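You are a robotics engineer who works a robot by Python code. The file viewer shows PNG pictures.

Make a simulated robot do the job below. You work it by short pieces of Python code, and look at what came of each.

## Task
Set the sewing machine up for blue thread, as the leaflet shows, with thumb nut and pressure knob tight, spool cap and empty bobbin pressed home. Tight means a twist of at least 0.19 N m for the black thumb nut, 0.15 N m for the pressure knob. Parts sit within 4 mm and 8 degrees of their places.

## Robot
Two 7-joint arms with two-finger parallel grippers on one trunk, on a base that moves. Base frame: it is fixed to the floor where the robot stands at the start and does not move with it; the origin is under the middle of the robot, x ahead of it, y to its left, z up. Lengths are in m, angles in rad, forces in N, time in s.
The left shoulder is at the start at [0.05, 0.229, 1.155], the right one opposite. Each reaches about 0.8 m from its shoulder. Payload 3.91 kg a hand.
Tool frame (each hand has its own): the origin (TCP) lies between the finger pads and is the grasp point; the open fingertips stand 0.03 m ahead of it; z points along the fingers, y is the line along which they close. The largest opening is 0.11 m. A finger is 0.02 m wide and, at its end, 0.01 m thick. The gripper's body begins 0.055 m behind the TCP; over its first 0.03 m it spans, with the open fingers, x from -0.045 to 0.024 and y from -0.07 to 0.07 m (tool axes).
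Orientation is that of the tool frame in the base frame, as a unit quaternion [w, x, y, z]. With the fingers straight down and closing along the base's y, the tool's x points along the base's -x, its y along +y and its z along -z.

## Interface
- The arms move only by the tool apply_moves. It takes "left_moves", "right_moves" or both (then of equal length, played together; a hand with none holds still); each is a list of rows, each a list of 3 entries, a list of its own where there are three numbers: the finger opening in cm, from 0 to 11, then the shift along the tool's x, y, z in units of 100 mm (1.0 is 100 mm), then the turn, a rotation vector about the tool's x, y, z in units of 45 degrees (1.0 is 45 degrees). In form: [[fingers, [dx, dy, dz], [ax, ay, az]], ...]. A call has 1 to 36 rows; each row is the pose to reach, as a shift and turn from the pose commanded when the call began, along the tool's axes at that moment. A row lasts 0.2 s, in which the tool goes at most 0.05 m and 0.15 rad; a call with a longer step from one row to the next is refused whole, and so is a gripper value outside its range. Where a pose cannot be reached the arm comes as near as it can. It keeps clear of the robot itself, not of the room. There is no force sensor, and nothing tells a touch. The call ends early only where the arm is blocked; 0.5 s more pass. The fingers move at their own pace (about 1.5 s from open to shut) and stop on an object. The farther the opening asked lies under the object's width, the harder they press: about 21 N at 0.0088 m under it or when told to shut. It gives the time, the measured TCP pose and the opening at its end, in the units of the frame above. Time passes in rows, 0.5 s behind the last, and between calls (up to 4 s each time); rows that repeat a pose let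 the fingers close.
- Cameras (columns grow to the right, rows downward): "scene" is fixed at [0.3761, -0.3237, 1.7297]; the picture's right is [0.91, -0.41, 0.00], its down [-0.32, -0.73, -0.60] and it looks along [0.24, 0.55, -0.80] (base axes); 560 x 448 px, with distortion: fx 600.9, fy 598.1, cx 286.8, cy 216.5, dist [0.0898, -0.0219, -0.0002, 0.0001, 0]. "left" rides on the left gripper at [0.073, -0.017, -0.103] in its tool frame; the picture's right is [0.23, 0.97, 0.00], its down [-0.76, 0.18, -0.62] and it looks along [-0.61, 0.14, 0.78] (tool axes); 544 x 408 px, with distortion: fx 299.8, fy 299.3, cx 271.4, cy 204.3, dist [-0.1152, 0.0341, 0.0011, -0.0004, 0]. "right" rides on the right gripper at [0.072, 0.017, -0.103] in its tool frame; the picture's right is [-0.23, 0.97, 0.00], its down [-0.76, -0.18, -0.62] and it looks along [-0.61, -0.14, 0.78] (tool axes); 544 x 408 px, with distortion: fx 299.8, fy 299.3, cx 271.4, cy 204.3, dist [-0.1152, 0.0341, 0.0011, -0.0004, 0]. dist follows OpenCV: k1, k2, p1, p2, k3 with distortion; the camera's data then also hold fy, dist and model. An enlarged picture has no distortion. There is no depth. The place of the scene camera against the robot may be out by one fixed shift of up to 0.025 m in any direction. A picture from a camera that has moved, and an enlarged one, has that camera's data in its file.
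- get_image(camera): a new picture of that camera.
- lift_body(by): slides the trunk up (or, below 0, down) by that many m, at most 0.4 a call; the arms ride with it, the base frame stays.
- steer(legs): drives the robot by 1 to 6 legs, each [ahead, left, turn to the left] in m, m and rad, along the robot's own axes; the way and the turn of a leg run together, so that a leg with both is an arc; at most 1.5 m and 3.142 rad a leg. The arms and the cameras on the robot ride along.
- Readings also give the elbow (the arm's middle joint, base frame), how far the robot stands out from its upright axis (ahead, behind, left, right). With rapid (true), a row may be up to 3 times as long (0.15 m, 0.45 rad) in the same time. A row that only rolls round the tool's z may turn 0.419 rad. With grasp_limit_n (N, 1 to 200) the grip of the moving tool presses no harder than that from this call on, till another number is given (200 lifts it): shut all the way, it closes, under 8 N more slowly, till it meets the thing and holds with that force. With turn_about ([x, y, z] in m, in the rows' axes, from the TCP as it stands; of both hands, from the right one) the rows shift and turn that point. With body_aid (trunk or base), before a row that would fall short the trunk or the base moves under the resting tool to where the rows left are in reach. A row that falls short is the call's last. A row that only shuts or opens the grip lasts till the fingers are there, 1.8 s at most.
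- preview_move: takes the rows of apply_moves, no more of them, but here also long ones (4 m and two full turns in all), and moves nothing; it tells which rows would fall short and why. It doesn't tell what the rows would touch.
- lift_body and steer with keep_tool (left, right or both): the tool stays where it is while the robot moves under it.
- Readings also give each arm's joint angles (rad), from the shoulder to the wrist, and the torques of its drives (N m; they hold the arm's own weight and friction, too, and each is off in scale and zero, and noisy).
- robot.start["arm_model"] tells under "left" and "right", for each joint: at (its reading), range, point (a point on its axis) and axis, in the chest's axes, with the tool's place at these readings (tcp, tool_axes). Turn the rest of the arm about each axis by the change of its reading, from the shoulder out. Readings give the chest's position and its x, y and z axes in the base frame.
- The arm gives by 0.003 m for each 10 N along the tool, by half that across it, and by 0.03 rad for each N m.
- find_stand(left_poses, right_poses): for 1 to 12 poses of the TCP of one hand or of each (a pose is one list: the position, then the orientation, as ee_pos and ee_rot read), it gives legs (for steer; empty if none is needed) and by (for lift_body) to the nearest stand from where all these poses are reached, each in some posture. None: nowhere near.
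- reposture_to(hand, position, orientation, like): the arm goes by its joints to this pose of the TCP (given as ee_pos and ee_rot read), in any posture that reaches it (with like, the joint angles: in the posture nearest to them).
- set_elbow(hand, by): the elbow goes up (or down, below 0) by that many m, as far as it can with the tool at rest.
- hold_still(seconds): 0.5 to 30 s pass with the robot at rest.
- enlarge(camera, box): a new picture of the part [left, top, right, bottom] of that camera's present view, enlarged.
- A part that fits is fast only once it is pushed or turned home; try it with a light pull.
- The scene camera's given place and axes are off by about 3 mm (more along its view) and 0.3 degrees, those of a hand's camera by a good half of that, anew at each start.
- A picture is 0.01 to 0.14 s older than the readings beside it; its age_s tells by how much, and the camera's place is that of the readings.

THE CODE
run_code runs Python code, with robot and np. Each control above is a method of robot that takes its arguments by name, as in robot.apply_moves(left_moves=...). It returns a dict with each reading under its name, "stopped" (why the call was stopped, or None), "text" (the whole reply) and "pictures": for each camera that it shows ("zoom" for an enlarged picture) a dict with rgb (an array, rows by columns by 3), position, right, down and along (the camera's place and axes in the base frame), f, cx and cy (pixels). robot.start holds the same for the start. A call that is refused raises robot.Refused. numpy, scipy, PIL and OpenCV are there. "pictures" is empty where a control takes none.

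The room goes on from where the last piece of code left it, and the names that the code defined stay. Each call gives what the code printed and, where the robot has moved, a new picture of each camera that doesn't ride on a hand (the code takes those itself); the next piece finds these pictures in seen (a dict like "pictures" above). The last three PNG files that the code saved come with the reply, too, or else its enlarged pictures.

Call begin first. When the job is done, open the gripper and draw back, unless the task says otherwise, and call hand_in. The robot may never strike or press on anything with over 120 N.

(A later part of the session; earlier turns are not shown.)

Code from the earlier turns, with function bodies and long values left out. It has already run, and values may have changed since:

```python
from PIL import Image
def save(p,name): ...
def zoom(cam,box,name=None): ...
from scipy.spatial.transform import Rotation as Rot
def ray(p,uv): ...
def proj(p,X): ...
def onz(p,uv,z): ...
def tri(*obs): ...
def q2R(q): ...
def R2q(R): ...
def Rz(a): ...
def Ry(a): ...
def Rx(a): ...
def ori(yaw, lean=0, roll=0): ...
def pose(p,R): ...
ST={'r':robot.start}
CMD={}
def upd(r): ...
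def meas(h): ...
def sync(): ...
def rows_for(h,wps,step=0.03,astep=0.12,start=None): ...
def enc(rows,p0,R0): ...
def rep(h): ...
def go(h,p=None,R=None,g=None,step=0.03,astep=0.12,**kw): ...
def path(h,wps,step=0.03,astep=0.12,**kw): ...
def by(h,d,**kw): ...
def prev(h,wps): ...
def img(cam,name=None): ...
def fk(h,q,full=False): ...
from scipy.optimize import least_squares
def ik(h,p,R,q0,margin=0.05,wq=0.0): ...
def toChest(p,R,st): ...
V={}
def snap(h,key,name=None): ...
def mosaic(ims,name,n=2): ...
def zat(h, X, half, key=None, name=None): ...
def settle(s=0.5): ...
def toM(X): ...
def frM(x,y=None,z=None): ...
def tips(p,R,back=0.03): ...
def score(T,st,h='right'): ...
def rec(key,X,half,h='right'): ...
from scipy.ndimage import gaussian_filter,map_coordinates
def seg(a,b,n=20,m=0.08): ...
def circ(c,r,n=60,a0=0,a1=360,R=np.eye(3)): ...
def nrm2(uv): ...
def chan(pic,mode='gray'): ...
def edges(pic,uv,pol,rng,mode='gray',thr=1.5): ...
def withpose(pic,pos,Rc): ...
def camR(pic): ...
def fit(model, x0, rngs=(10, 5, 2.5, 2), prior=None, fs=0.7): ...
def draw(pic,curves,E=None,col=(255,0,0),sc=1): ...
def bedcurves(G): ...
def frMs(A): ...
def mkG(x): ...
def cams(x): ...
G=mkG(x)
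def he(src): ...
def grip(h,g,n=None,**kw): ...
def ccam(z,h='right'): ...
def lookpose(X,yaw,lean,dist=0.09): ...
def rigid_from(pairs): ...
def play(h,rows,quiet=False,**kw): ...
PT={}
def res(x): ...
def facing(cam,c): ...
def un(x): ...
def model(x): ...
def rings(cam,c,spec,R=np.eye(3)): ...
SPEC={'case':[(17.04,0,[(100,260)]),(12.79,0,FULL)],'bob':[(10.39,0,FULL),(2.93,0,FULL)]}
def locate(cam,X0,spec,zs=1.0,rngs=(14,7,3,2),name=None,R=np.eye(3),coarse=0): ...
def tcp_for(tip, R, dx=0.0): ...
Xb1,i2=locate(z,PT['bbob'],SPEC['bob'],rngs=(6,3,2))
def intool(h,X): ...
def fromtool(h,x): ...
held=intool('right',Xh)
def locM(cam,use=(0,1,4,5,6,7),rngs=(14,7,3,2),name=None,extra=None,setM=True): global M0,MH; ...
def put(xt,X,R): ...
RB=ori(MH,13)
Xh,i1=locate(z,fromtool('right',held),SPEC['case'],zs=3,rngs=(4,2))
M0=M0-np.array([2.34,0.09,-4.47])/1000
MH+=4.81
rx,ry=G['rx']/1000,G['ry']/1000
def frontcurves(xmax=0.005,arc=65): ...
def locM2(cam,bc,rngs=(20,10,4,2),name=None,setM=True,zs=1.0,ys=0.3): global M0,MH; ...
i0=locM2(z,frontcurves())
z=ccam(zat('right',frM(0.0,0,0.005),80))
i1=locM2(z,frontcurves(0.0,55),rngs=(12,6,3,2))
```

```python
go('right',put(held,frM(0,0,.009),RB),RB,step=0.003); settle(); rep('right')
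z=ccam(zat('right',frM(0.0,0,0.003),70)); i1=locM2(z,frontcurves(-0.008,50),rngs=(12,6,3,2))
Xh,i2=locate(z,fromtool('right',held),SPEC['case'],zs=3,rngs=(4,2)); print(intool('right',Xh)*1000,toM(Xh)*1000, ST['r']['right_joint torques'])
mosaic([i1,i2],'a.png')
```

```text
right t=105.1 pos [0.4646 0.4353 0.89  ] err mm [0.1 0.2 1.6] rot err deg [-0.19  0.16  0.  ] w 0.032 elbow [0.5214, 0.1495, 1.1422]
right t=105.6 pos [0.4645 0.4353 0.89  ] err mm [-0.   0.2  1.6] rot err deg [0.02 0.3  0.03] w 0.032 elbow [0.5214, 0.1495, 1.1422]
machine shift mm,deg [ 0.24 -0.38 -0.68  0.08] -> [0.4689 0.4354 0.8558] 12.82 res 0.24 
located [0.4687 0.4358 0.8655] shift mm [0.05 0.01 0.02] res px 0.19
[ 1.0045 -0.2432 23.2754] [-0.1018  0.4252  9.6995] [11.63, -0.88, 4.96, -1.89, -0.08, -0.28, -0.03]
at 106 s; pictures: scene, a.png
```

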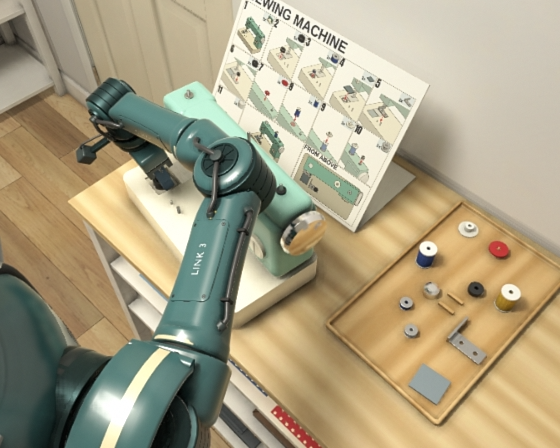

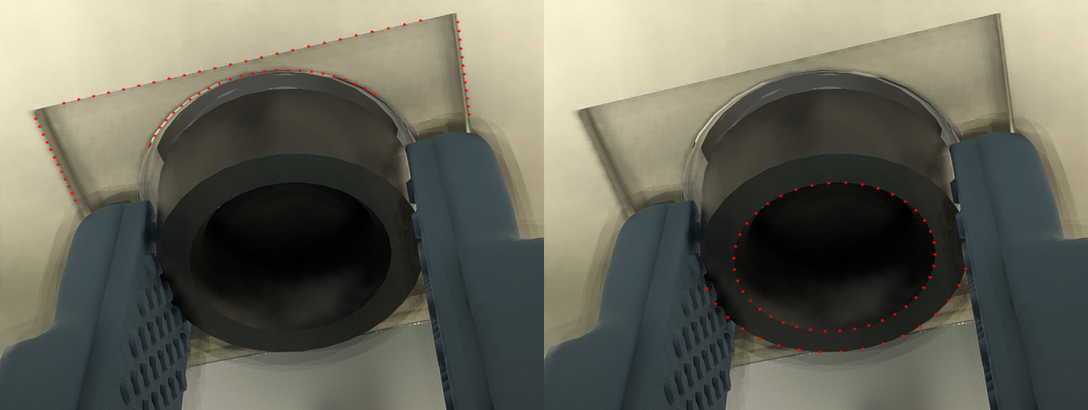

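```python
print(grip('right',3.9)); settle()
by('right',[0,0,0.025],step=0.008,g=3.9); go('right',CMD['right'][0]+Rz(MH)@np.array([-.005,0,.015]),g=6,step=0.01); settle()
z=ccam(zat('right',frM(0.0,0,0.0),70)); i1=locM2(z,frontcurves(0.02,60)[:3],rngs=(16,8,3,2))
Xh,i2=locate(z,frM(0,0,-.005),SPEC['case'],zs=4,rngs=(12,6,3,2)); print(toM(Xh)*1000)
mosaic([i1,i2],'a.png')
```

```text
0.0389
right t=107.9 pos [0.464  0.4342 0.9131] err mm [-0.5 -0.9 -0.3] rot err deg [0.02 0.3  0.03] w 0.0392 elbow [0.5215, 0.1457, 1.1559]
right t=108.7 pos [0.46   0.4335 0.9276] err mm [ 0.4 -0.5 -0.8] rot err deg [0.02 0.3  0.03] w 0.06 elbow [0.5193, 0.1442, 1.1644]
machine shift mm,deg [-0.01  0.15  1.55 -0.09] -> [0.4689 0.4356 0.8573] 12.73 res 0.01 
located [0.4686 0.4359 0.8522] shift mm [-0.33  0.39 -0.08] res px 0.04
[-0.2318  0.4526 -5.0772]
at 109 s; pictures: scene, a.png
```

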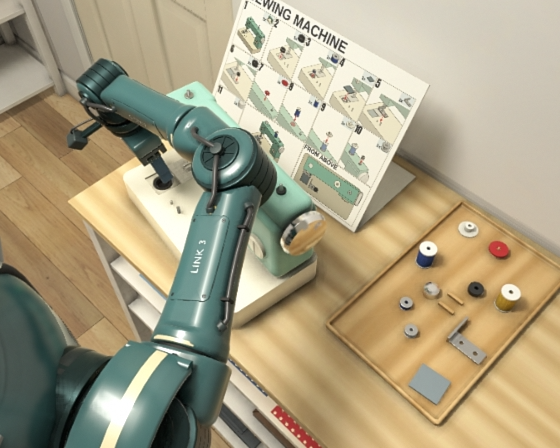

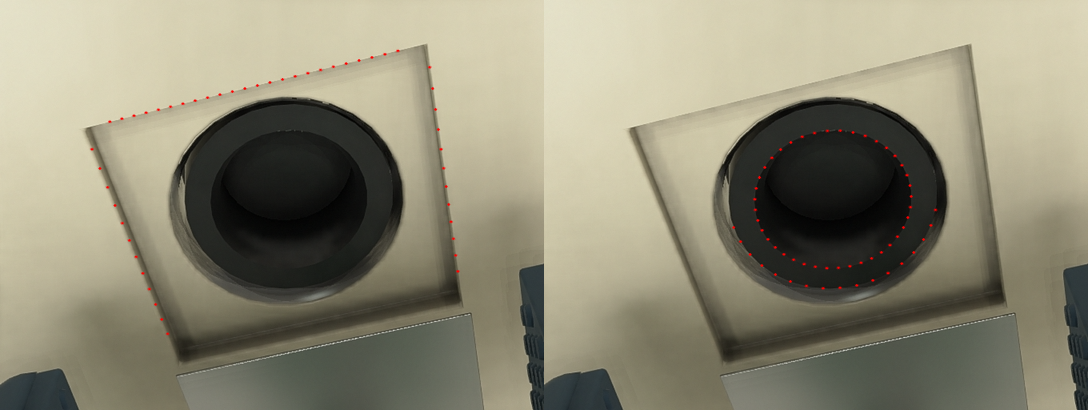

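```python
def to_tray(p,R,g):
    wps=[(frM(-.05,-.01,.13),ori(13,13),g),(frM(-.05,-.03,.21),ori(15,13)),([0.47,0.27,1.13],ori(20,13)),([0.62,0.06,1.13],ori(13,13)),([p[0],p[1],0.98],R),(p,R)]
    path('right',wps,step=0.025,quiet=True); settle(); rep('right')
Rg=ori(13,13); PT['bbob']=Xb1
to_tray(tcp_for(Xb1-[0,0,.005],Rg,0.002)+[0,0,0.03],Rg,3.4)
z=ccam(zat('right',Xb1,60)); Xc,i1=locate(z,Xb1,SPEC['bob'],rngs=(20,10,4,2)); mosaic([i1,img('right')],'a.png')
```

```text
right t=118.1 pos [0.7657 0.0451 0.8674] err mm [-0.5 -0.5 -0. ] rot err deg [-0.08 -0.3   0.16] w 0.0341 elbow [0.6182, -0.2395, 1.1036]
located [0.7692 0.0466 0.8135] shift mm [-1.7  -0.07  0.76] res px 0.52
at 118 s; pictures: scene, a.png
```

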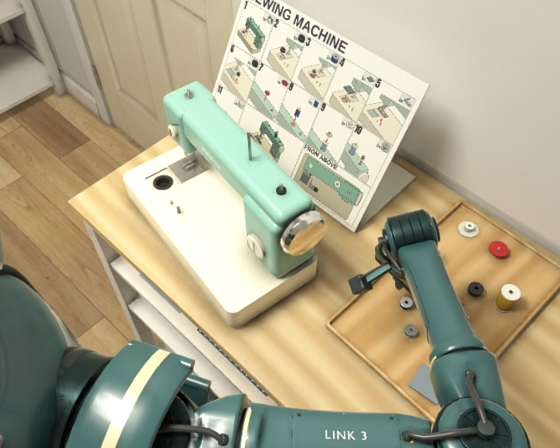

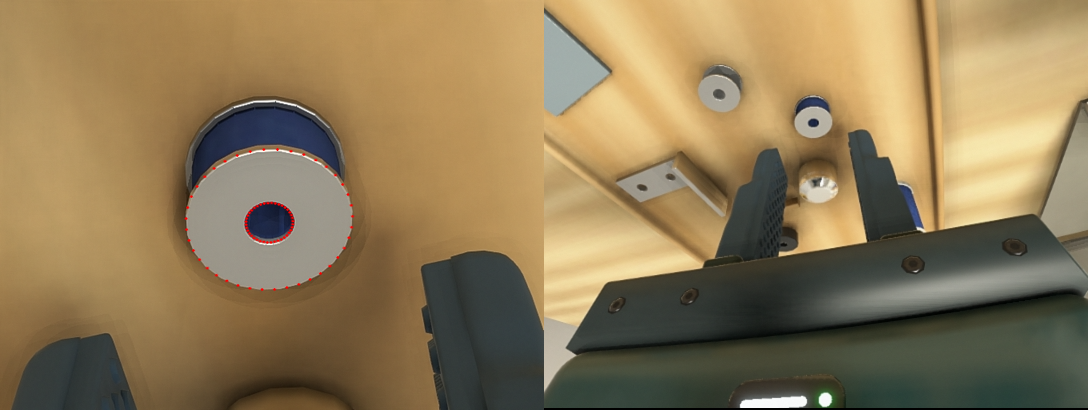

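```python
def locate5(cam,X0,spec,R0=np.eye(3),zs=3,ts=6,rngs=(6,3,2)):
    X0=np.array(X0,float)
    def RR(x): return Rot.from_rotvec(np.radians([x[3],x[4],0])).as_matrix()@R0
    x,E,m=fit(lambda x:rings(cam,X0+x[:3]/1000,spec,RR(x)),np.zeros(5),rngs=rngs,prior=lambda x:np.array([x[2]/zs,x[3]/ts,x[4]/ts]))
    X=X0+x[:3]/1000; im=draw(cam,[c[1] for c in rings(cam,X,spec,RR(x))])
    print('located',X,'shift mm',x[:3].round(2),'tilt deg (about M x,y)',(Rz(MH).T@np.r_[x[3:],0])[:2].round(1),'res px %.2f'%m); return X,RR(x),im
go('right',tcp_for(Xc-[0,0,.0055],Rg,0.002)+[0,0,.008],Rg,step=0.006); settle()
z0=ccam(zat('right',Xc,50)); Xc,i0=locate(z0,Xc,SPEC['bob'],rngs=(14,7,3,2))
go('right',tcp_for(Xc-[0,0,.0055],Rg,0.002),Rg,step=0.004)
print(grip('right',0))
by('right',[0,0,0.03],step=0.008); settle()
z=ccam(zat('right',Xc+[0,0,.03],46)); Xh,Rh,i1=locate5(z,Xc+[0,0,.03],SPEC['bob'],rngs=(14,7,3,2)); held=intool('right',Xh); print(held*1000)
mosaic([i0,i1],'a.png')
```

```text
right t=119.4 pos [0.7636 0.046  0.845 ] err mm [-0.9  0.4 -0.7] rot err deg [-0.08 -0.3   0.16] w 0.0341 elbow [0.6184, -0.2372, 1.1027]
located [0.7694 0.0475 0.8141] shift mm [0.16 0.86 0.59] res px 0.73
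right t=120.5 pos [0.7644 0.044  0.8374] err mm [-0.3 -2.4 -0.9] rot err deg [-0.08 -0.3   0.16] w 0.0341 elbow [0.6202, -0.2363, 1.1042]
0.0193
right t=122.5 pos [0.7652 0.0444 0.8689] err mm [ 0.5 -2.   0.6] rot err deg [-0.08 -0.3   0.16] w 0.0193 elbow [0.6187, -0.2411, 1.1089]
located [0.7697 0.0471 0.8434] shift mm [ 0.35 -0.43 -0.65] tilt deg (about M x,y) [-0.1 -0.6] res px 0.99
[ 0.6738 -0.4996 25.326 ]
at 123 s; pictures: scene, a.png
```

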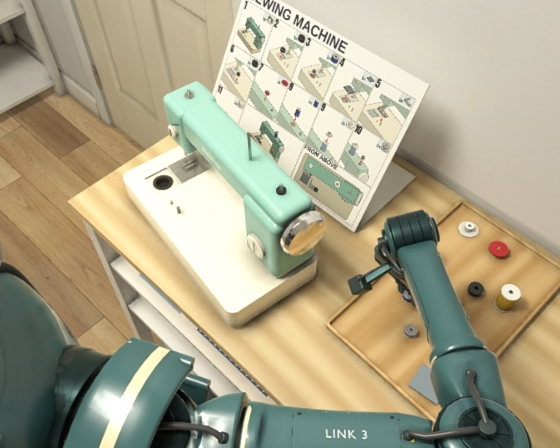

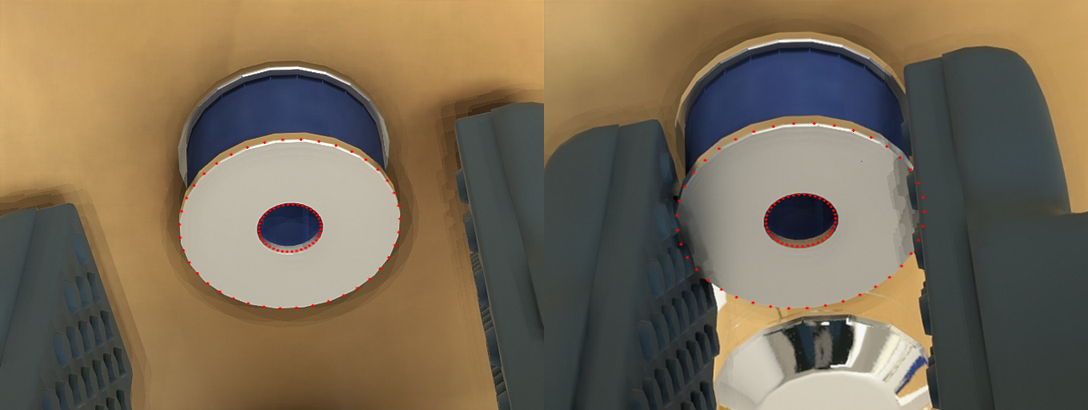

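```python
def to_bed(p,R):
    p0,R0=CMD['right']
    wps=[([p0[0],p0[1],0.92],R0),([min(p0[0],.72),0.02,1.0],ori(13,13)),([0.62,0.06,1.13],ori(13,13)),([0.47,0.27,1.13],ori(20,13)),(frM(-.05,-.03,.21),ori(15,13)),(p+Rz(MH)@np.array([-.025,0,.05]),R),(p,R)]
    path('right',wps,step=0.025,quiet=True); settle(); rep('right')
RB=ori(MH,13)
to_bed(put(held,frM(0,0,.045),RB),RB)
z=ccam(zat('right',frM(0.005,0,0.0),80)); i0=locM2(z,frontcurves(0.012,60)[:3],rngs=(24,10,4,2))
go('right',put(held,frM(0,0,.018),RB),RB,step=0.006); settle(); rep('right')
z=ccam(zat('right',frM(0.0,0,0.005),75)); i1=locM2(z,frontcurves(0.005,55)[:3],rngs=(16,8,3,2)); print(toM(fromtool('right',held))*1000)
mosaic([i0,i1],'a.png')
```

```text
right t=132.0 pos [0.4638 0.4354 0.9263] err mm [-0.1  0.5 -0.8] rot err deg [-0.21  0.16  0.07] w 0.0193 elbow [0.5221, 0.1433, 1.1608]
machine shift mm,deg [-0.32 -0.04 -0.99  0.02] -> [0.4686 0.4355 0.8563] 12.76 res 0.01 
right t=133.4 pos [0.4646 0.434  0.8989] err mm [ 1.  -0.9 -0.2] rot err deg [-0.21  0.16  0.07] w 0.0193 elbow [0.522, 0.1468, 1.1452]
right t=133.9 pos [0.4645 0.4336 0.8992] err mm [ 0.9 -1.3  0.1] rot err deg [-0.21  0.16  0.07] w 0.0193 elbow [0.5202, 0.1517, 1.1478]
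machine shift mm,deg [-0.2   0.38  0.26 -0.05] -> [0.4684 0.4359 0.8566] 12.7 res 0.02 
[ 0.114  -0.4191 17.7371]
at 134 s; pictures: scene, a.png
```

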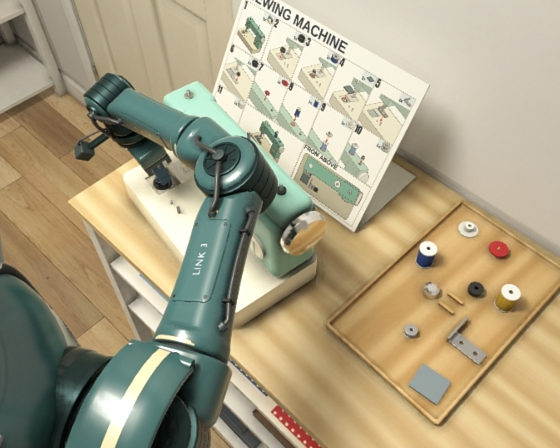

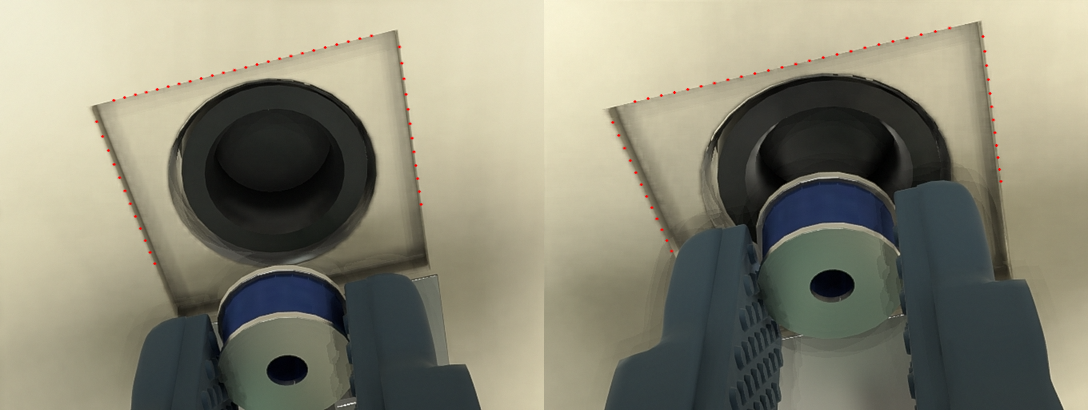

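```python
go('right',put(held,frM(-0.0001,0.0003,.0035),RB),RB,step=0.003); settle(); rep('right')
z=ccam(zat('right',frM(0.0,0,0.0),70)); i1=locM2(z,frontcurves(0.0,55)[:3],rngs=(12,6,3,2)); print(toM(fromtool('right',held))*1000)
Image.fromarray(i1).save('a.png')
```

```text
right t=135.3 pos [0.4628 0.436  0.8845] err mm [-0.4  0.5 -0.4] rot err deg [-0.09  0.17  0.08] w 0.0193 elbow [0.5236, 0.1496, 1.1379]
right t=135.8 pos [0.4628 0.4365 0.885 ] err mm [-0.4  1.   0.1] rot err deg [-0.21  0.16  0.07] w 0.0193 elbow [0.5231, 0.1526, 1.139]
machine shift mm,deg [ 0.77 -0.06 -0.22  0.05] -> [0.4692 0.4358 0.8564] 12.76 res 0.06 
[-0.839   0.5257  3.7198]
at 136 s; pictures: scene, a.png
```

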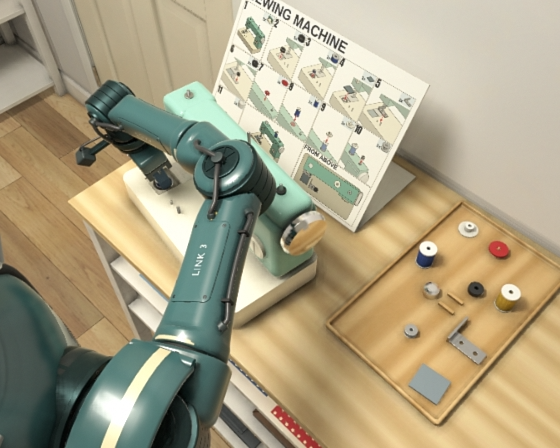

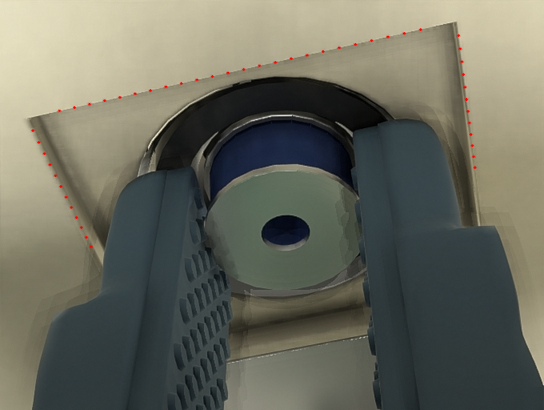

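```python
print(grip('right',2.5)); settle()
by('right',[0,0,0.025],step=0.008); go('right',CMD['right'][0]+Rz(MH)@np.array([-.005,0,.02]),g=6,step=0.01); settle()
z=ccam(zat('right',frM(0.0,0,0.0),70)); i1=locM2(z,frontcurves(0.02,60)[:3],rngs=(16,8,3,2))
Xh,Rh,i2=locate5(z,frM(0,0,-.006),SPEC['bob'],zs=4,rngs=(12,6,3,2)); print(toM(Xh)*1000)
Xh,i3=locate(z,frM(0,0,-.005),SPEC['case'],zs=4,rngs=(6,3,2)); print(toM(Xh)*1000)
mosaic([z,i2],'a.png')
```

```text
0.0253
right t=138.1 pos [0.4621 0.4339 0.9094] err mm [-1.1 -1.6 -0.5] rot err deg [-0.21  0.16  0.07] w 0.0253 elbow [0.5221, 0.1472, 1.1536]
right t=139.1 pos [0.4595 0.4343 0.9307] err mm [ 1.2 -0.1  0.8] rot err deg [-0.21  0.16  0.07] w 0.0604 elbow [0.5204, 0.1455, 1.1634]
machine shift mm,deg [-1.04  0.28 -0.72  0.02] -> [0.4681 0.4361 0.8556] 12.77 res 0.01 
located [0.4687 0.4366 0.849 ] shift mm [ 0.56  0.48 -0.66] tilt deg (about M x,y) [-0.  -0.3] res px 0.30
[ 0.6558  0.3448 -6.6604]
located [0.468  0.4365 0.8504] shift mm [-0.09  0.42 -0.27] res px 0.24
[-0.      0.4266 -5.2746]
at 140 s; pictures: scene, a.png
```

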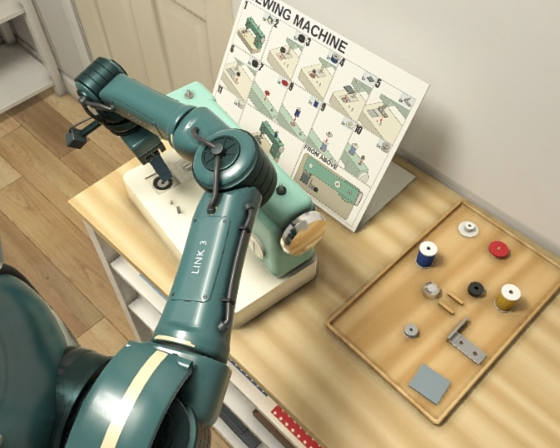

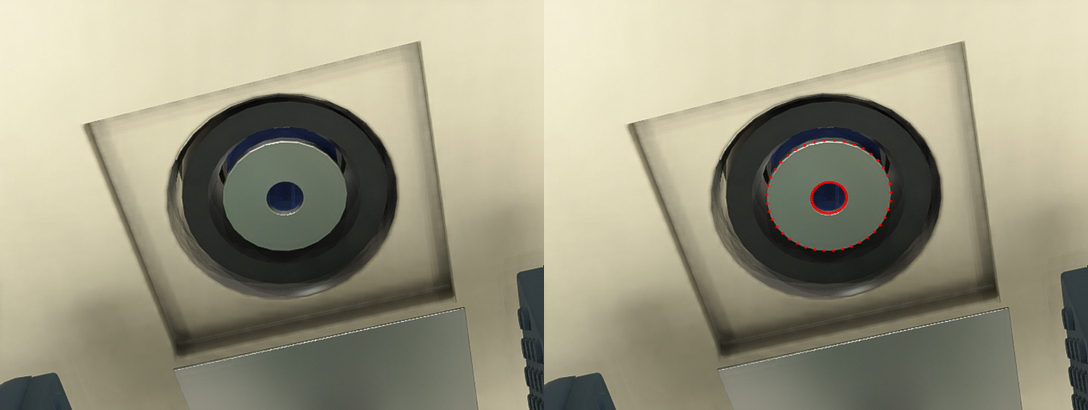

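```python
Xv=np.array([0.7285,-0.088,0.805])
c0=ccam(V['t0']); cs_=[onz(c0,uv,.8055) for uv in[(180,30),(209,73),(168,97),(139,57)]]; print(np.array(cs_)); 
for i in range(4): d=cs_[(i+1)%4]-cs_[i]; print(np.linalg.norm(d),np.degrees(np.arctan2(d[1],d[0])))
Xv=np.mean(cs_,0)
p,R=lookpose(Xv,0,0,0.09); to_tray(p,R,8); rec('v1',Xv,85)
p,R=lookpose(Xv,0,25,0.07); go('right',p,R,step=0.015); settle(); rec('v2',Xv,95)
mosaic([V['v1'],V['v2']],'a.png')
```

```text
[[ 0.6967 -0.0773  0.8055]
 [ 0.7359 -0.0564  0.8055]
 [ 0.7589 -0.1011  0.8055]
 [ 0.7184 -0.1201  0.8055]]
0.04446617988867523 27.994223024844302
0.05023757283635458 -62.85075558439891
0.04470216951449431 -154.82313204146638
0.04804375840790306 116.89362624041435
right t=148.5 pos [ 0.7164 -0.0889  0.8943] err mm [ 0.9 -0.1 -1.2] rot err deg [-0.11  0.    0.  ] w 0.0804 elbow [0.5404, -0.3324, 1.072]
right t=149.6 pos [ 0.6872 -0.0892  0.8631] err mm [ 0.2 -0.4 -0.8] rot err deg [-0.11  0.18 -0.02] w 0.0804 elbow [0.4931, -0.3676, 1.0639]
at 150 s; pictures: scene, a.png
```

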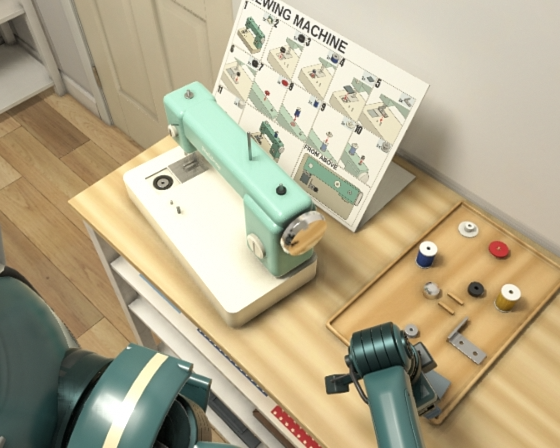

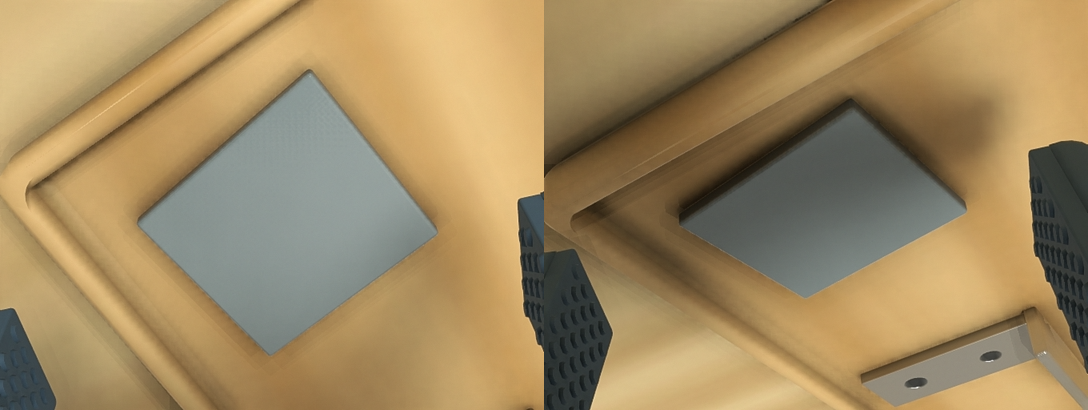

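```python
a,b=ccam(V['v1']),ccam(V['v2'])
cc=[tri((a,u),(b,v)) for u,v in[((309,70),(308,103)),((438,232),(423,211)),((270,355),(263,297)),((137,222),(136,222))]]
for X,e in cc: print(X,e*1000)
C0=np.mean([c[0] for c in cc],0)
def rect(c,yaw,ax,ay,R=None,n=16):
    R=Rz(yaw) if R is None else R; P_=[np.array(c)+R@np.array([sx*ax,sy*ay,0]) for sx,sy in[(-1,-1),(-1,1),(1,1),(1,-1)]]
    return [seg(P_[i],P_[(i+1)%4],n) for i in range(4)]  # front,left,back,right
def model(x):
    c=C0+x[:3]/1000; b2=withpose(b,b['position']+x[7:10]/1000,camR(b))
    top=rect(c,x[3],x[4]/1000,x[5]/1000); bot=rect(c-[0,0,x[6]/1000],x[3],x[4]/1000,x[5]/1000)
    return [(a,top[i],0,'rb') for i in(2,3)]+[(a,bot[i],0,'rb') for i in(0,1)]+[(b2,top[i],0,'rb') for i in(2,3)]+[(b2,bot[i],0,'rb') for i in(1,)]+[(b2,top[i],0) for i in(0,1)]
chan(b);chan(b,'rb')
x,E,m=fit(model,[0,0,0,26,22,24,3.5,0,0,0],rngs=(6,3,2),prior=lambda x:x[7:10]/.7); print(x,m,C0+x[:3]/1000)
ms=model(x); mosaic([draw(a,[c[1] for c in ms[:4]]),draw(ms[4][0],[c[1] for c in ms[4:]])],'a.png')
Cc=C0+x[:3]/1000; Cy=x[3]
for uv,zz in[((27,203),.8015),((190,385),.8015),((200,75),.8015)]: print(Rz(Cy).T@(onz(a,uv,zz)-Cc)*1000)
print(tri((a,(25,190)),(b,(27,219))))
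```

```text
[ 0.6965 -0.0761  0.807 ] [0.1638 0.1638]
[ 0.7365 -0.0552  0.808 ] [0.0074 0.0074]
[ 0.7595 -0.0983  0.8079] [0.4388 0.4388]
[ 0.7193 -0.1192  0.8078] [0.3973 0.3973]
[ 0.3064 -0.3155  0.4013 27.6092 22.6428 24.671   2.3468  0.6459 -0.2419 -0.2719] 0.17761900627899618 [ 0.7283 -0.0875  0.8081]
[-40.6147 -42.2579  -6.5636]
[ 18.9974 -48.613   -6.5636]
[-35.4369   6.2     -6.5636]
(array([ 0.7052, -0.1385,  0.8126]), array([0.0005, 0.0005]))
at 150 s; pictures: a.png
```

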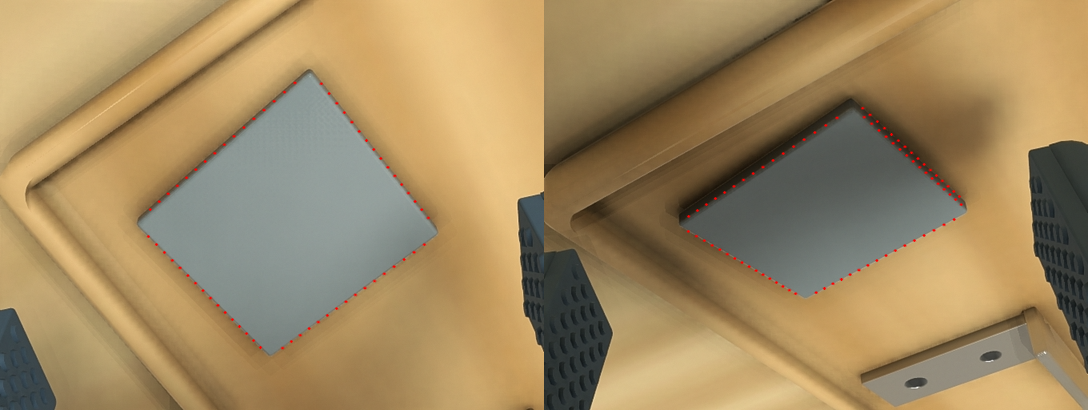

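```python
CV=dict(ax=.02275,ay=.02475)
def locCover(cam,c,yaw,rngs=(16,8,3,2),zs=3,Rt=None,free_tilt=False,parts=None):
    def RR(x): return (Rot.from_rotvec(np.radians([x[4],x[5],0])).as_matrix() if free_tilt else np.eye(3))@Rz(yaw+x[3])
    def model(x):
        cc=c+x[:3]/1000; R=RR(x); ax,ay=CV['ax'],CV['ay']
        def S(p,q,n): return seg(cc+R@np.array(p),cc+R@np.array(q),n)
        L=[(S([-ax,-ay,0],[-ax,ay,0],24),0),(S([-ax,ay,0],[parts or ax,ay,0],14),0,'rb'),(S([ax,ay*.7,0],[ax,-ay*.5,0],20),0,'rb'),(S([parts or ax,-ay,0],[-ax,-ay,0],14),0,'rb')]
        L[0]=(S([-ax,-ay,-.0003],[-ax,ay,-.0003],24),0)
        return [(cam,)+l for l in L]
    x,E,m=fit(model,np.zeros(6),rngs=rngs,prior=lambda x:np.array([x[2]/zs,x[4]/5,x[5]/5]))
    print('cover',c+x[:3]/1000,'yaw %.2f'%(yaw+x[3]),'shift',x.round(2),'res %.2f'%m)
    return c+x[:3]/1000,yaw+x[3],draw(cam,[k[1] for k in model(x)])
Rg=ori(Cy,11)
def coverpose(C,yaw,h): # low finger corner h above cover top
    R=ori(yaw,11); return tcp_for(C+Rz(yaw)@np.array([-.012,0,0])+[0,0,h],R,0.010),R
p,R=coverpose(Cc,Cy,0.02); go('right',p,R,g=5.8,step=0.01); settle()
z=ccam(rec('v3',Cc,85)); C1,Cy1,i0=locCover(z,Cc,Cy)
p,R=coverpose(C1,Cy1,0.006); go('right',p,R,step=0.005); settle()
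z=ccam(rec('v4',C1,90)); C2,Cy2,i1=locCover(z,C1,Cy1,parts=-0.008)
mosaic([i0,i1],'a.png'); print(ST['r']['right_joint angles'])
```

```text
right t=151.5 pos [ 0.7201 -0.093   0.8588] err mm [-1.2 -1.8 -0.6] rot err deg [ 0.15 -0.08  0.08] w 0.0584 elbow [0.5128, -0.3548, 1.0669]
cover [ 0.7302 -0.0877  0.8075] yaw 27.86 shift [ 1.89 -0.15 -0.58  0.25  0.    0.  ] res 0.22
right t=152.8 pos [ 0.7231 -0.0915  0.8447] err mm [-0.1 -0.1 -0.1] rot err deg [ 0.15 -0.07 -0.3 ] w 0.0584 elbow [0.5178, -0.3522, 1.0692]
cover [ 0.7302 -0.0867  0.8076] yaw 28.25 shift [0.04 0.93 0.14 0.39 0.   0.  ] res 0.01
[1.733, 1.838, -1.885, 2.039, -1.782, 1.285, -2.581]
at 153 s; pictures: scene, a.png
```

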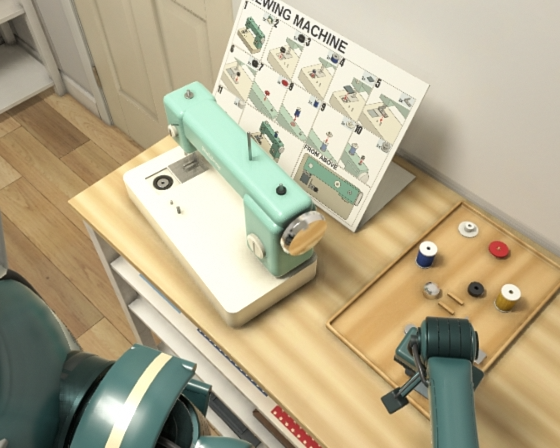

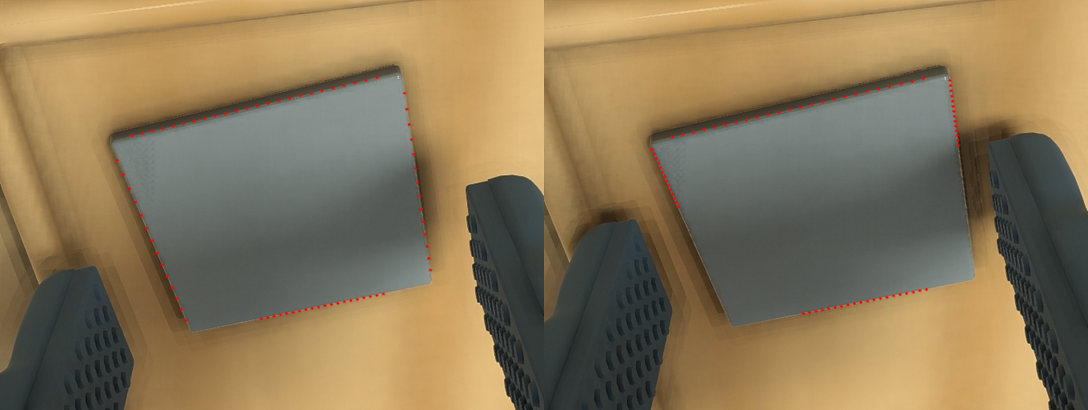

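```python
Cb=C2.copy(); Cn=C2.copy(); Cy=Cy2
for h in(0.001,-0.001,-0.0025,-0.004,-0.0055):
    p,R=coverpose(Cb,Cy,h); go('right',p,R,g=5.6,step=0.003,quiet=True); settle()
    z=ccam(rec('v5',Cb,90)); print('h',h,'err',((meas('right')[0]-p)*1000).round(1),ST['r']['right_joint torques']); Cn,yy,i1=locCover(z,Cn,Cy,parts=-0.014,rngs=(8,4,2))
    if Cn[2]<Cb[2]-0.0012: break
Image.fromarray(i1).save('a.png')
```

```text
h 0.001 err [-1.1 -1.2  2.2] [-0.17, -3.52, 3.27, -0.22, 0.31, -0.61, 0.06]
cover [ 0.7281 -0.0868  0.8076] yaw 27.18 shift [-2.13 -0.04  0.   -1.06  0.    0.  ] res 0.03
h -0.001 err [-1.  -1.1  4.1] [-0.08, -3.35, 3.01, -0.93, 0.07, -0.95, 0.08]
cover [0.3114 0.6886 0.8076] yaw 28.10 shift [-416.65  775.35   -0.     -0.15    0.      0.  ] res 0.00
h -0.0025 err [-1.  -1.   5.5] [-0.36, -3.03, 2.37, -0.79, 0.23, -1.04, 0.08]
cover [0.3114 0.6886 0.8076] yaw 28.25 shift [0. 0. 0. 0. 0. 0.] res 0.00
h -0.004 err [-1.2 -0.9  6.8] [-1.72, -2.64, 0.47, -0.57, 0.7, -0.59, 0.12]
cover [0.3114 0.6886 0.8076] yaw 28.25 shift [0. 0. 0. 0. 0. 0.] res 0.00
h -0.0055 err [-0.8 -1.2  9.2] [-1.71, -2.36, 0.02, -1.0, 0.39, -0.81, 0.14]
cover [0.3114 0.6886 0.8076] yaw 28.25 shift [0. 0. 0. 0. 0. 0.] res 0.00
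at 159 s; pictures: scene, a.png
```

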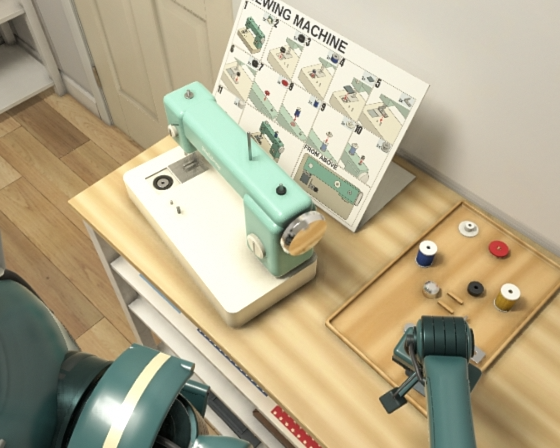

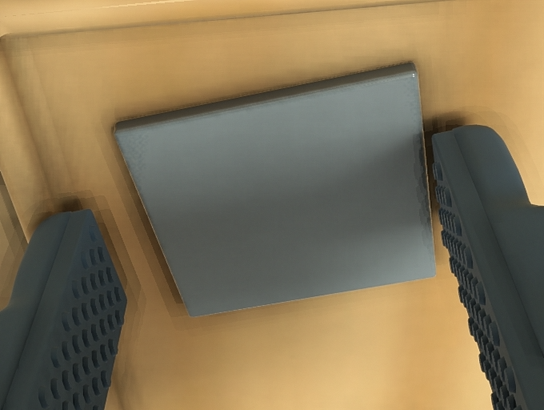

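```python
zc=zoom('right',[100,90,300,240]); print(ST['r']['right_ee_rot'],meas('right')[0]); rep('right')
p,R=coverpose(Cb,Cy,0.012); go('right',p,R,step=0.004); settle(); rep('right')
z=ccam(rec('v6',Cb,120)); s2=zoom('scene',[370,320,500,424])
mosaic([zc,draw(z,rect(Cb,Cy,CV['ax'],CV['ay'])),s2,img('right')],'a.png')
```

```text
[0.099, -0.242, 0.965, 0.013] [ 0.7224 -0.0917  0.8427]
right t=158.5 pos [ 0.7224 -0.0917  0.8427] err mm [-0.8 -1.2  9.2] rot err deg [-0.97 -0.96 -0.22] w 0.0565 elbow [0.5214, -0.3486, 1.0714]
right t=159.8 pos [ 0.7222 -0.092   0.8516] err mm [-1.  -1.5  0.6] rot err deg [0.18 0.04 0.04] w 0.0565 elbow [0.5202, -0.3528, 1.0707]
right t=160.3 pos [ 0.7221 -0.092   0.8514] err mm [-1.1 -1.5  0.4] rot err deg [0.04 0.12 0.03] w 0.0565 elbow [0.5202, -0.3528, 1.0707]
at 160 s; pictures: scene, a.png
```

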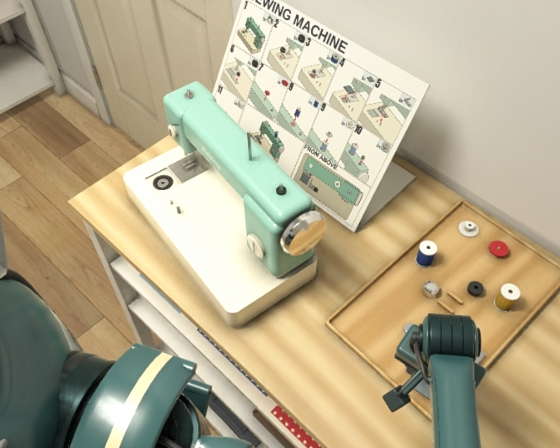

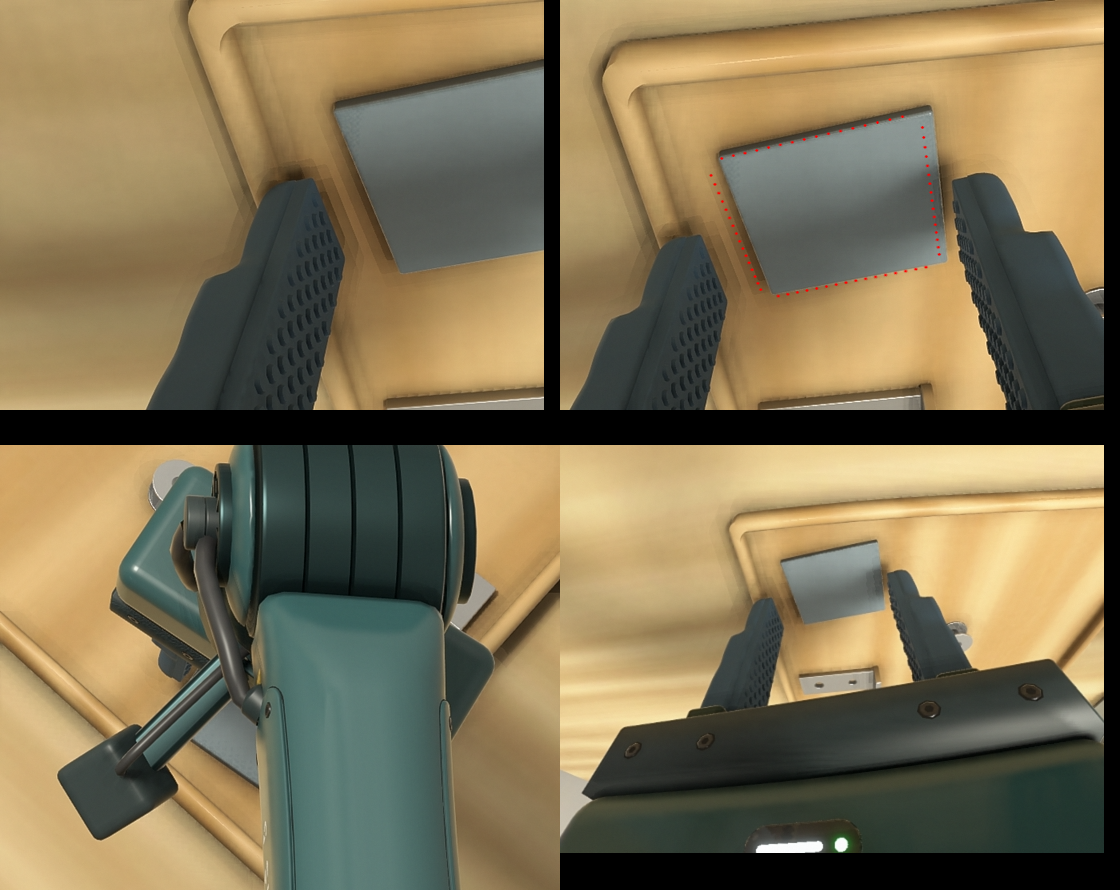

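```python
def fit(model,x0,rngs=(10,5,2.5,2),prior=None,fs=0.7):
    x=np.array(x0,float)
    for rg in rngs:
        E=[edges(c[0],proj(c[0],c[1]),c[2],rg,*c[3:]) for c in model(x)]; xs=x.copy()
        def res(x):
            r=[((proj(c[0],c[1])-e)*n).sum(1)[ok] for c,(e,n,ok) in zip(model(x),E)]
            if prior is not None: r.append(prior(x))
            r.append((x-xs)*0.02)
            return np.concatenate(r)
        s=least_squares(res,x,loss='soft_l1' if rg>4 else 'cauchy',f_scale=fs); x=s.x
    r=np.concatenate([np.where(ok,np.abs(((proj(c[0],c[1])-e)*n).sum(1)),3) for c,(e,n,ok) in zip(model(x),E)])
    return x,E,float(np.median(r))
z=ccam(V['v6']); C3,Cy3,i0=locCover(z,Cb,Cy,parts=0.0,rngs=(20,10,5,2))
z2=ccam(zat('right',C3+Rz(Cy3)@np.array([-.018,-.03,0]),46))
cv=[C3+Rz(Cy3)@np.array([x_/1000,y_/1000,-.003]) for x_ in range(-35,-5,5) for y_ in(-30,-35,-40,-45)]
Image.fromarray(draw(z2,rect(C3,Cy3,CV['ax'],CV['ay'])+[np.array(cv)],sc=2)).save('a.png'); Image.fromarray(i0).save('b.png')
```

```text
cover [ 0.7296 -0.0843  0.8065] yaw 27.38 shift [-0.63  2.45 -1.15 -0.86  0.    0.  ] res 0.22
at 160 s; pictures: a.png, b.png
```

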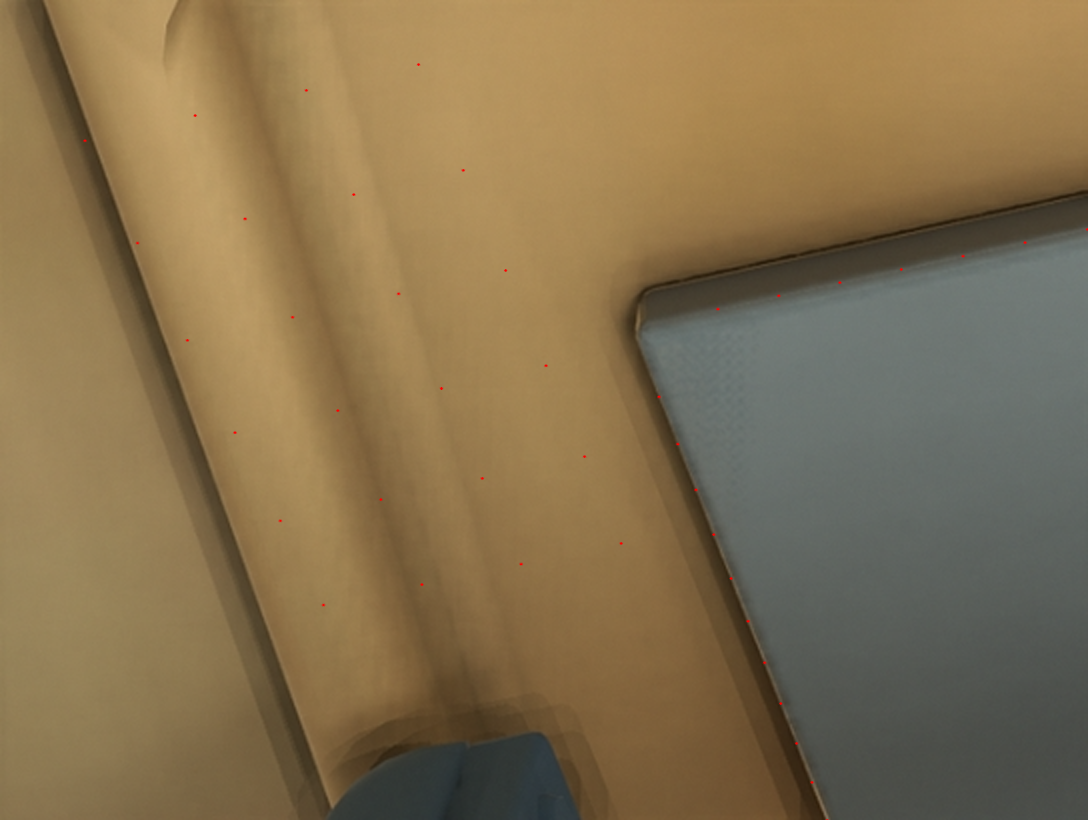

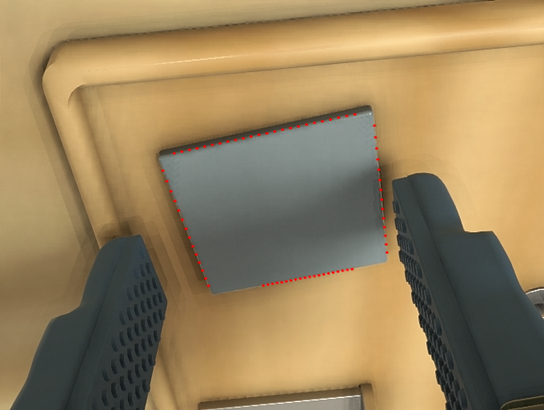

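```python
Rv=ori(Cy3,0)
tp=tcp_for(C3+Rz(Cy3)@np.array([0.002,0,0]),Rv)
path('right',[(CMD['right'][0]+[0,0,.008],CMD['right'][1],5.6),(tp+[0,0,.018],Rv,1.0)],step=0.008,quiet=True); grip('right',1.0)
go('right',tp+[0,0,.004],Rv,step=0.004,quiet=True); settle(); e0=meas('right')[0]-CMD['right'][0]; print(e0*1000)
z=ccam(zat('right',C3,90)); C4,Cy4,i0=locCover(z,C3,Cy3,parts=0.015,rngs=(20,10,5,2))
for h in(0.0015,0.0,-0.0012,-0.0024,-0.0036):
    go('right',tp+[0,0,h],Rv,step=0.003,quiet=True); settle(); e=(meas('right')[0]-CMD['right'][0]-e0)*1000
    z=ccam(zat('right',C3,90)); print(h,e.round(1),ST['r']['right_joint torques']); C5,Cy5,i1=locCover(z,C4,Cy4,parts=0.015,rngs=(12,6,3,2))
    if e[2]>1.4: break
mosaic([i0,i1],'a.png')
```

```text
[ 0.3607 -0.2367 -0.2646]
cover [ 0.7294 -0.0847  0.8074] yaw 27.40 shift [-0.15 -0.37  0.93  0.02  0.    0.  ] res 0.03
0.0015 [-0.7 -0.2  0. ] [4.0, -2.41, 6.02, -0.06, -0.04, -0.31, 0.05]
cover [ 0.7293 -0.0847  0.8065] yaw 27.47 shift [-0.06 -0.06 -0.88  0.07  0.    0.  ] res 0.03
0.0 [-0.7 -0.2  1.4] [2.8, -2.46, 5.44, 0.04, -0.12, -0.33, 0.06]
cover [ 0.7293 -0.0847  0.805 ] yaw 27.46 shift [-0.07 -0.06 -2.36  0.06  0.    0.  ] res 0.02
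at 165 s; pictures: scene, a.png
```

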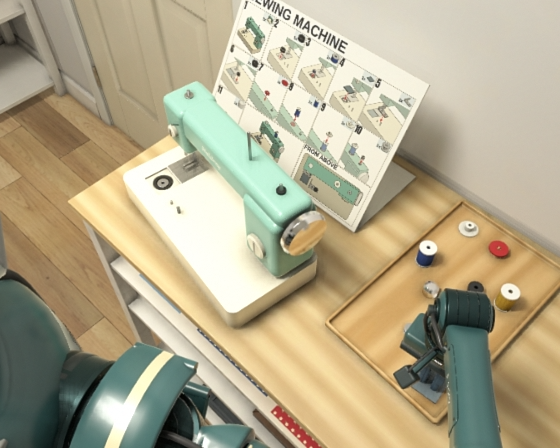

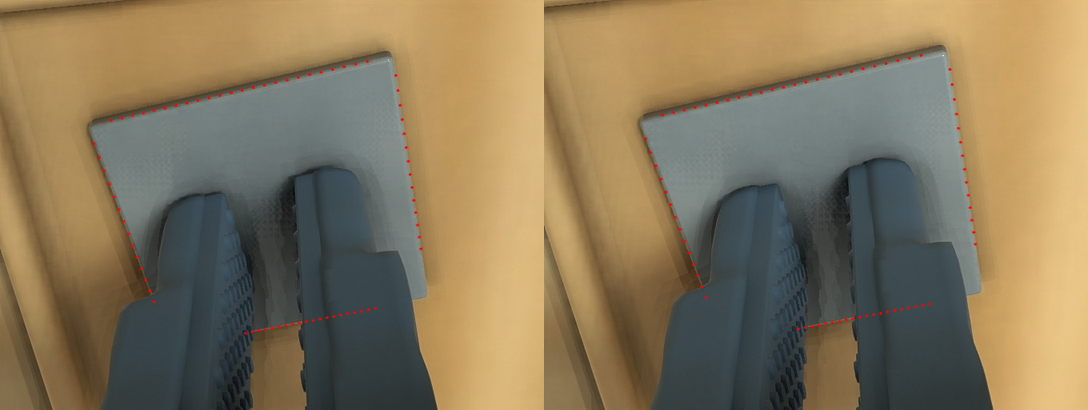

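```python
CV=dict(ax=.0225,ay=.0245)
go('right',tp+[0,0,.001],Rv,quiet=True)
d=Rz(Cy3)@np.array([0.004,0.014,0])
go('right',tp+[0,0,.001]+d,Rv,step=0.003); settle()
by('right',[0,0,.02],step=0.006,quiet=True); grip('right',5.8)
p,R=coverpose(C4+d,Cy4,0.018); go('right',p,R,step=0.008); settle()
z=ccam(zat('right',C4+d,100)); C6,Cy6,i0=locCover(z,C4+d+[0,0,.001],Cy4,parts=0.015,rngs=(24,10,5,2))
mosaic([i0,img('right')],'a.png')
```

```text
right t=166.8 pos [ 0.7285 -0.0702  0.8382] err mm [ 0.  -1.1  0.7] rot err deg [-0.03  0.11 -0.09] w 0.0107 elbow [0.5633, -0.3145, 1.0789]
right t=170.4 pos [ 0.7191 -0.074   0.8555] err mm [-0.4  0.  -1.2] rot err deg [-0.02 -0.23 -0.09] w 0.0575 elbow [0.5288, -0.3446, 1.0713]
cover [ 0.7267 -0.0725  0.8092] yaw 27.39 shift [ 0.18 -2.11  0.82 -0.01  0.    0.  ] res 0.05
at 171 s; pictures: scene, a.png
```

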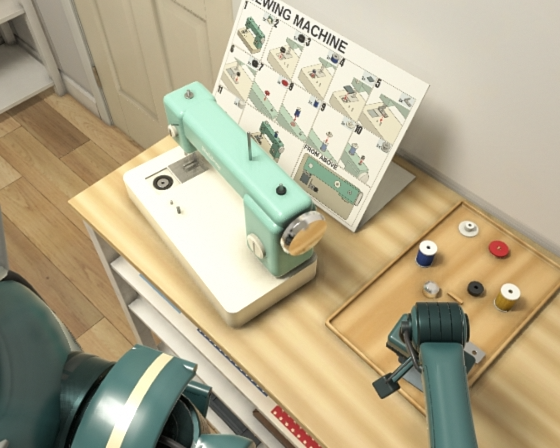

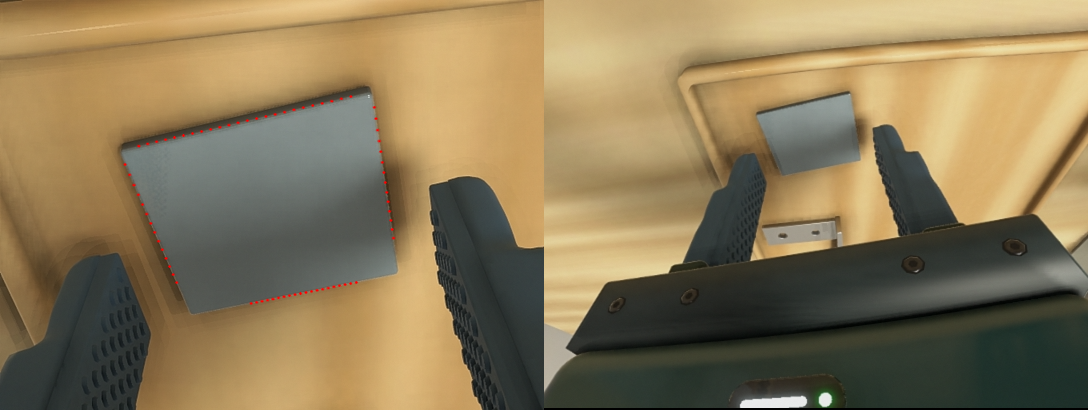

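```python
p,R=coverpose(C6,Cy6,0.004); go('right',p,R,step=0.005,quiet=True); settle()
z=ccam(zat('right',C6,90)); C7,Cy7,i0=locCover(z,C6,Cy6,parts=-0.008,rngs=(20,10,5,2)); e0=meas('right')[0]-CMD['right'][0]
Cn=C7.copy(); Cb=C7.copy()
for h in(0.0,-0.0015,-0.0025,-0.0035,-0.0045):
    p,R=coverpose(Cb,Cy7,h); go('right',p,R,step=0.003,quiet=True); settle(); e=(meas('right')[0]-CMD['right'][0]-e0)*1000
    z=ccam(zat('right',Cb,90)); print(h,e.round(1),ST['r']['right_joint torques']); Cn,yy,i1=locCover(z,Cn,Cy7,parts=-0.012,rngs=(14,7,3,2))
    if e[2]>1.5 or Cn[2]<Cb[2]-0.0009: break
mosaic([i0,i1],'a.png')
```

```text
cover [ 0.7261 -0.0729  0.8087] yaw 27.43 shift [-0.59 -0.45 -0.52  0.04  0.    0.  ] res 0.02
0.0 [ 1.   0.4 -0.8] [3.08, -1.69, 6.29, 0.12, -0.29, -0.45, -0.01]
cover [ 0.7259 -0.0724  0.8089] yaw 27.47 shift [-0.17  0.59  0.16  0.04  0.    0.  ] res 0.01
-0.0015 [-0.4 -0.1 -0.4] [2.71, -2.27, 6.68, 0.18, -0.32, -0.39, 0.03]
cover [ 0.7259 -0.0723  0.8088] yaw 27.47 shift [-0.02  0.03 -0.04  0.04  0.    0.  ] res 0.02
-0.0025 [ 1.  -0.7 -0.1] [2.63, -2.36, 6.48, 0.23, -0.25, -0.41, -0.01]
cover [ 0.7259 -0.0723  0.8088] yaw 27.47 shift [-0.02 -0.01  0.02  0.04  0.    0.  ] res 0.02
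-0.0035 [-0.3 -0.5 -0.4] [2.7, -2.49, 6.27, -0.16, -0.26, -0.44, -0.02]
cover [ 0.7259 -0.0724  0.8087] yaw 27.48 shift [ 0.04 -0.04 -0.16  0.06  0.    0.  ] res 0.02
-0.0045 [-0.4 -0.4  0.5] [2.17, -2.9, 5.0, 0.0, -0.1, -0.45, 0.02]
cover [ 0.726  -0.0724  0.8076] yaw 27.51 shift [ 0.06 -0.05 -1.05  0.08  0.    0.  ] res 0.05
at 177 s; pictures: scene, a.png
```

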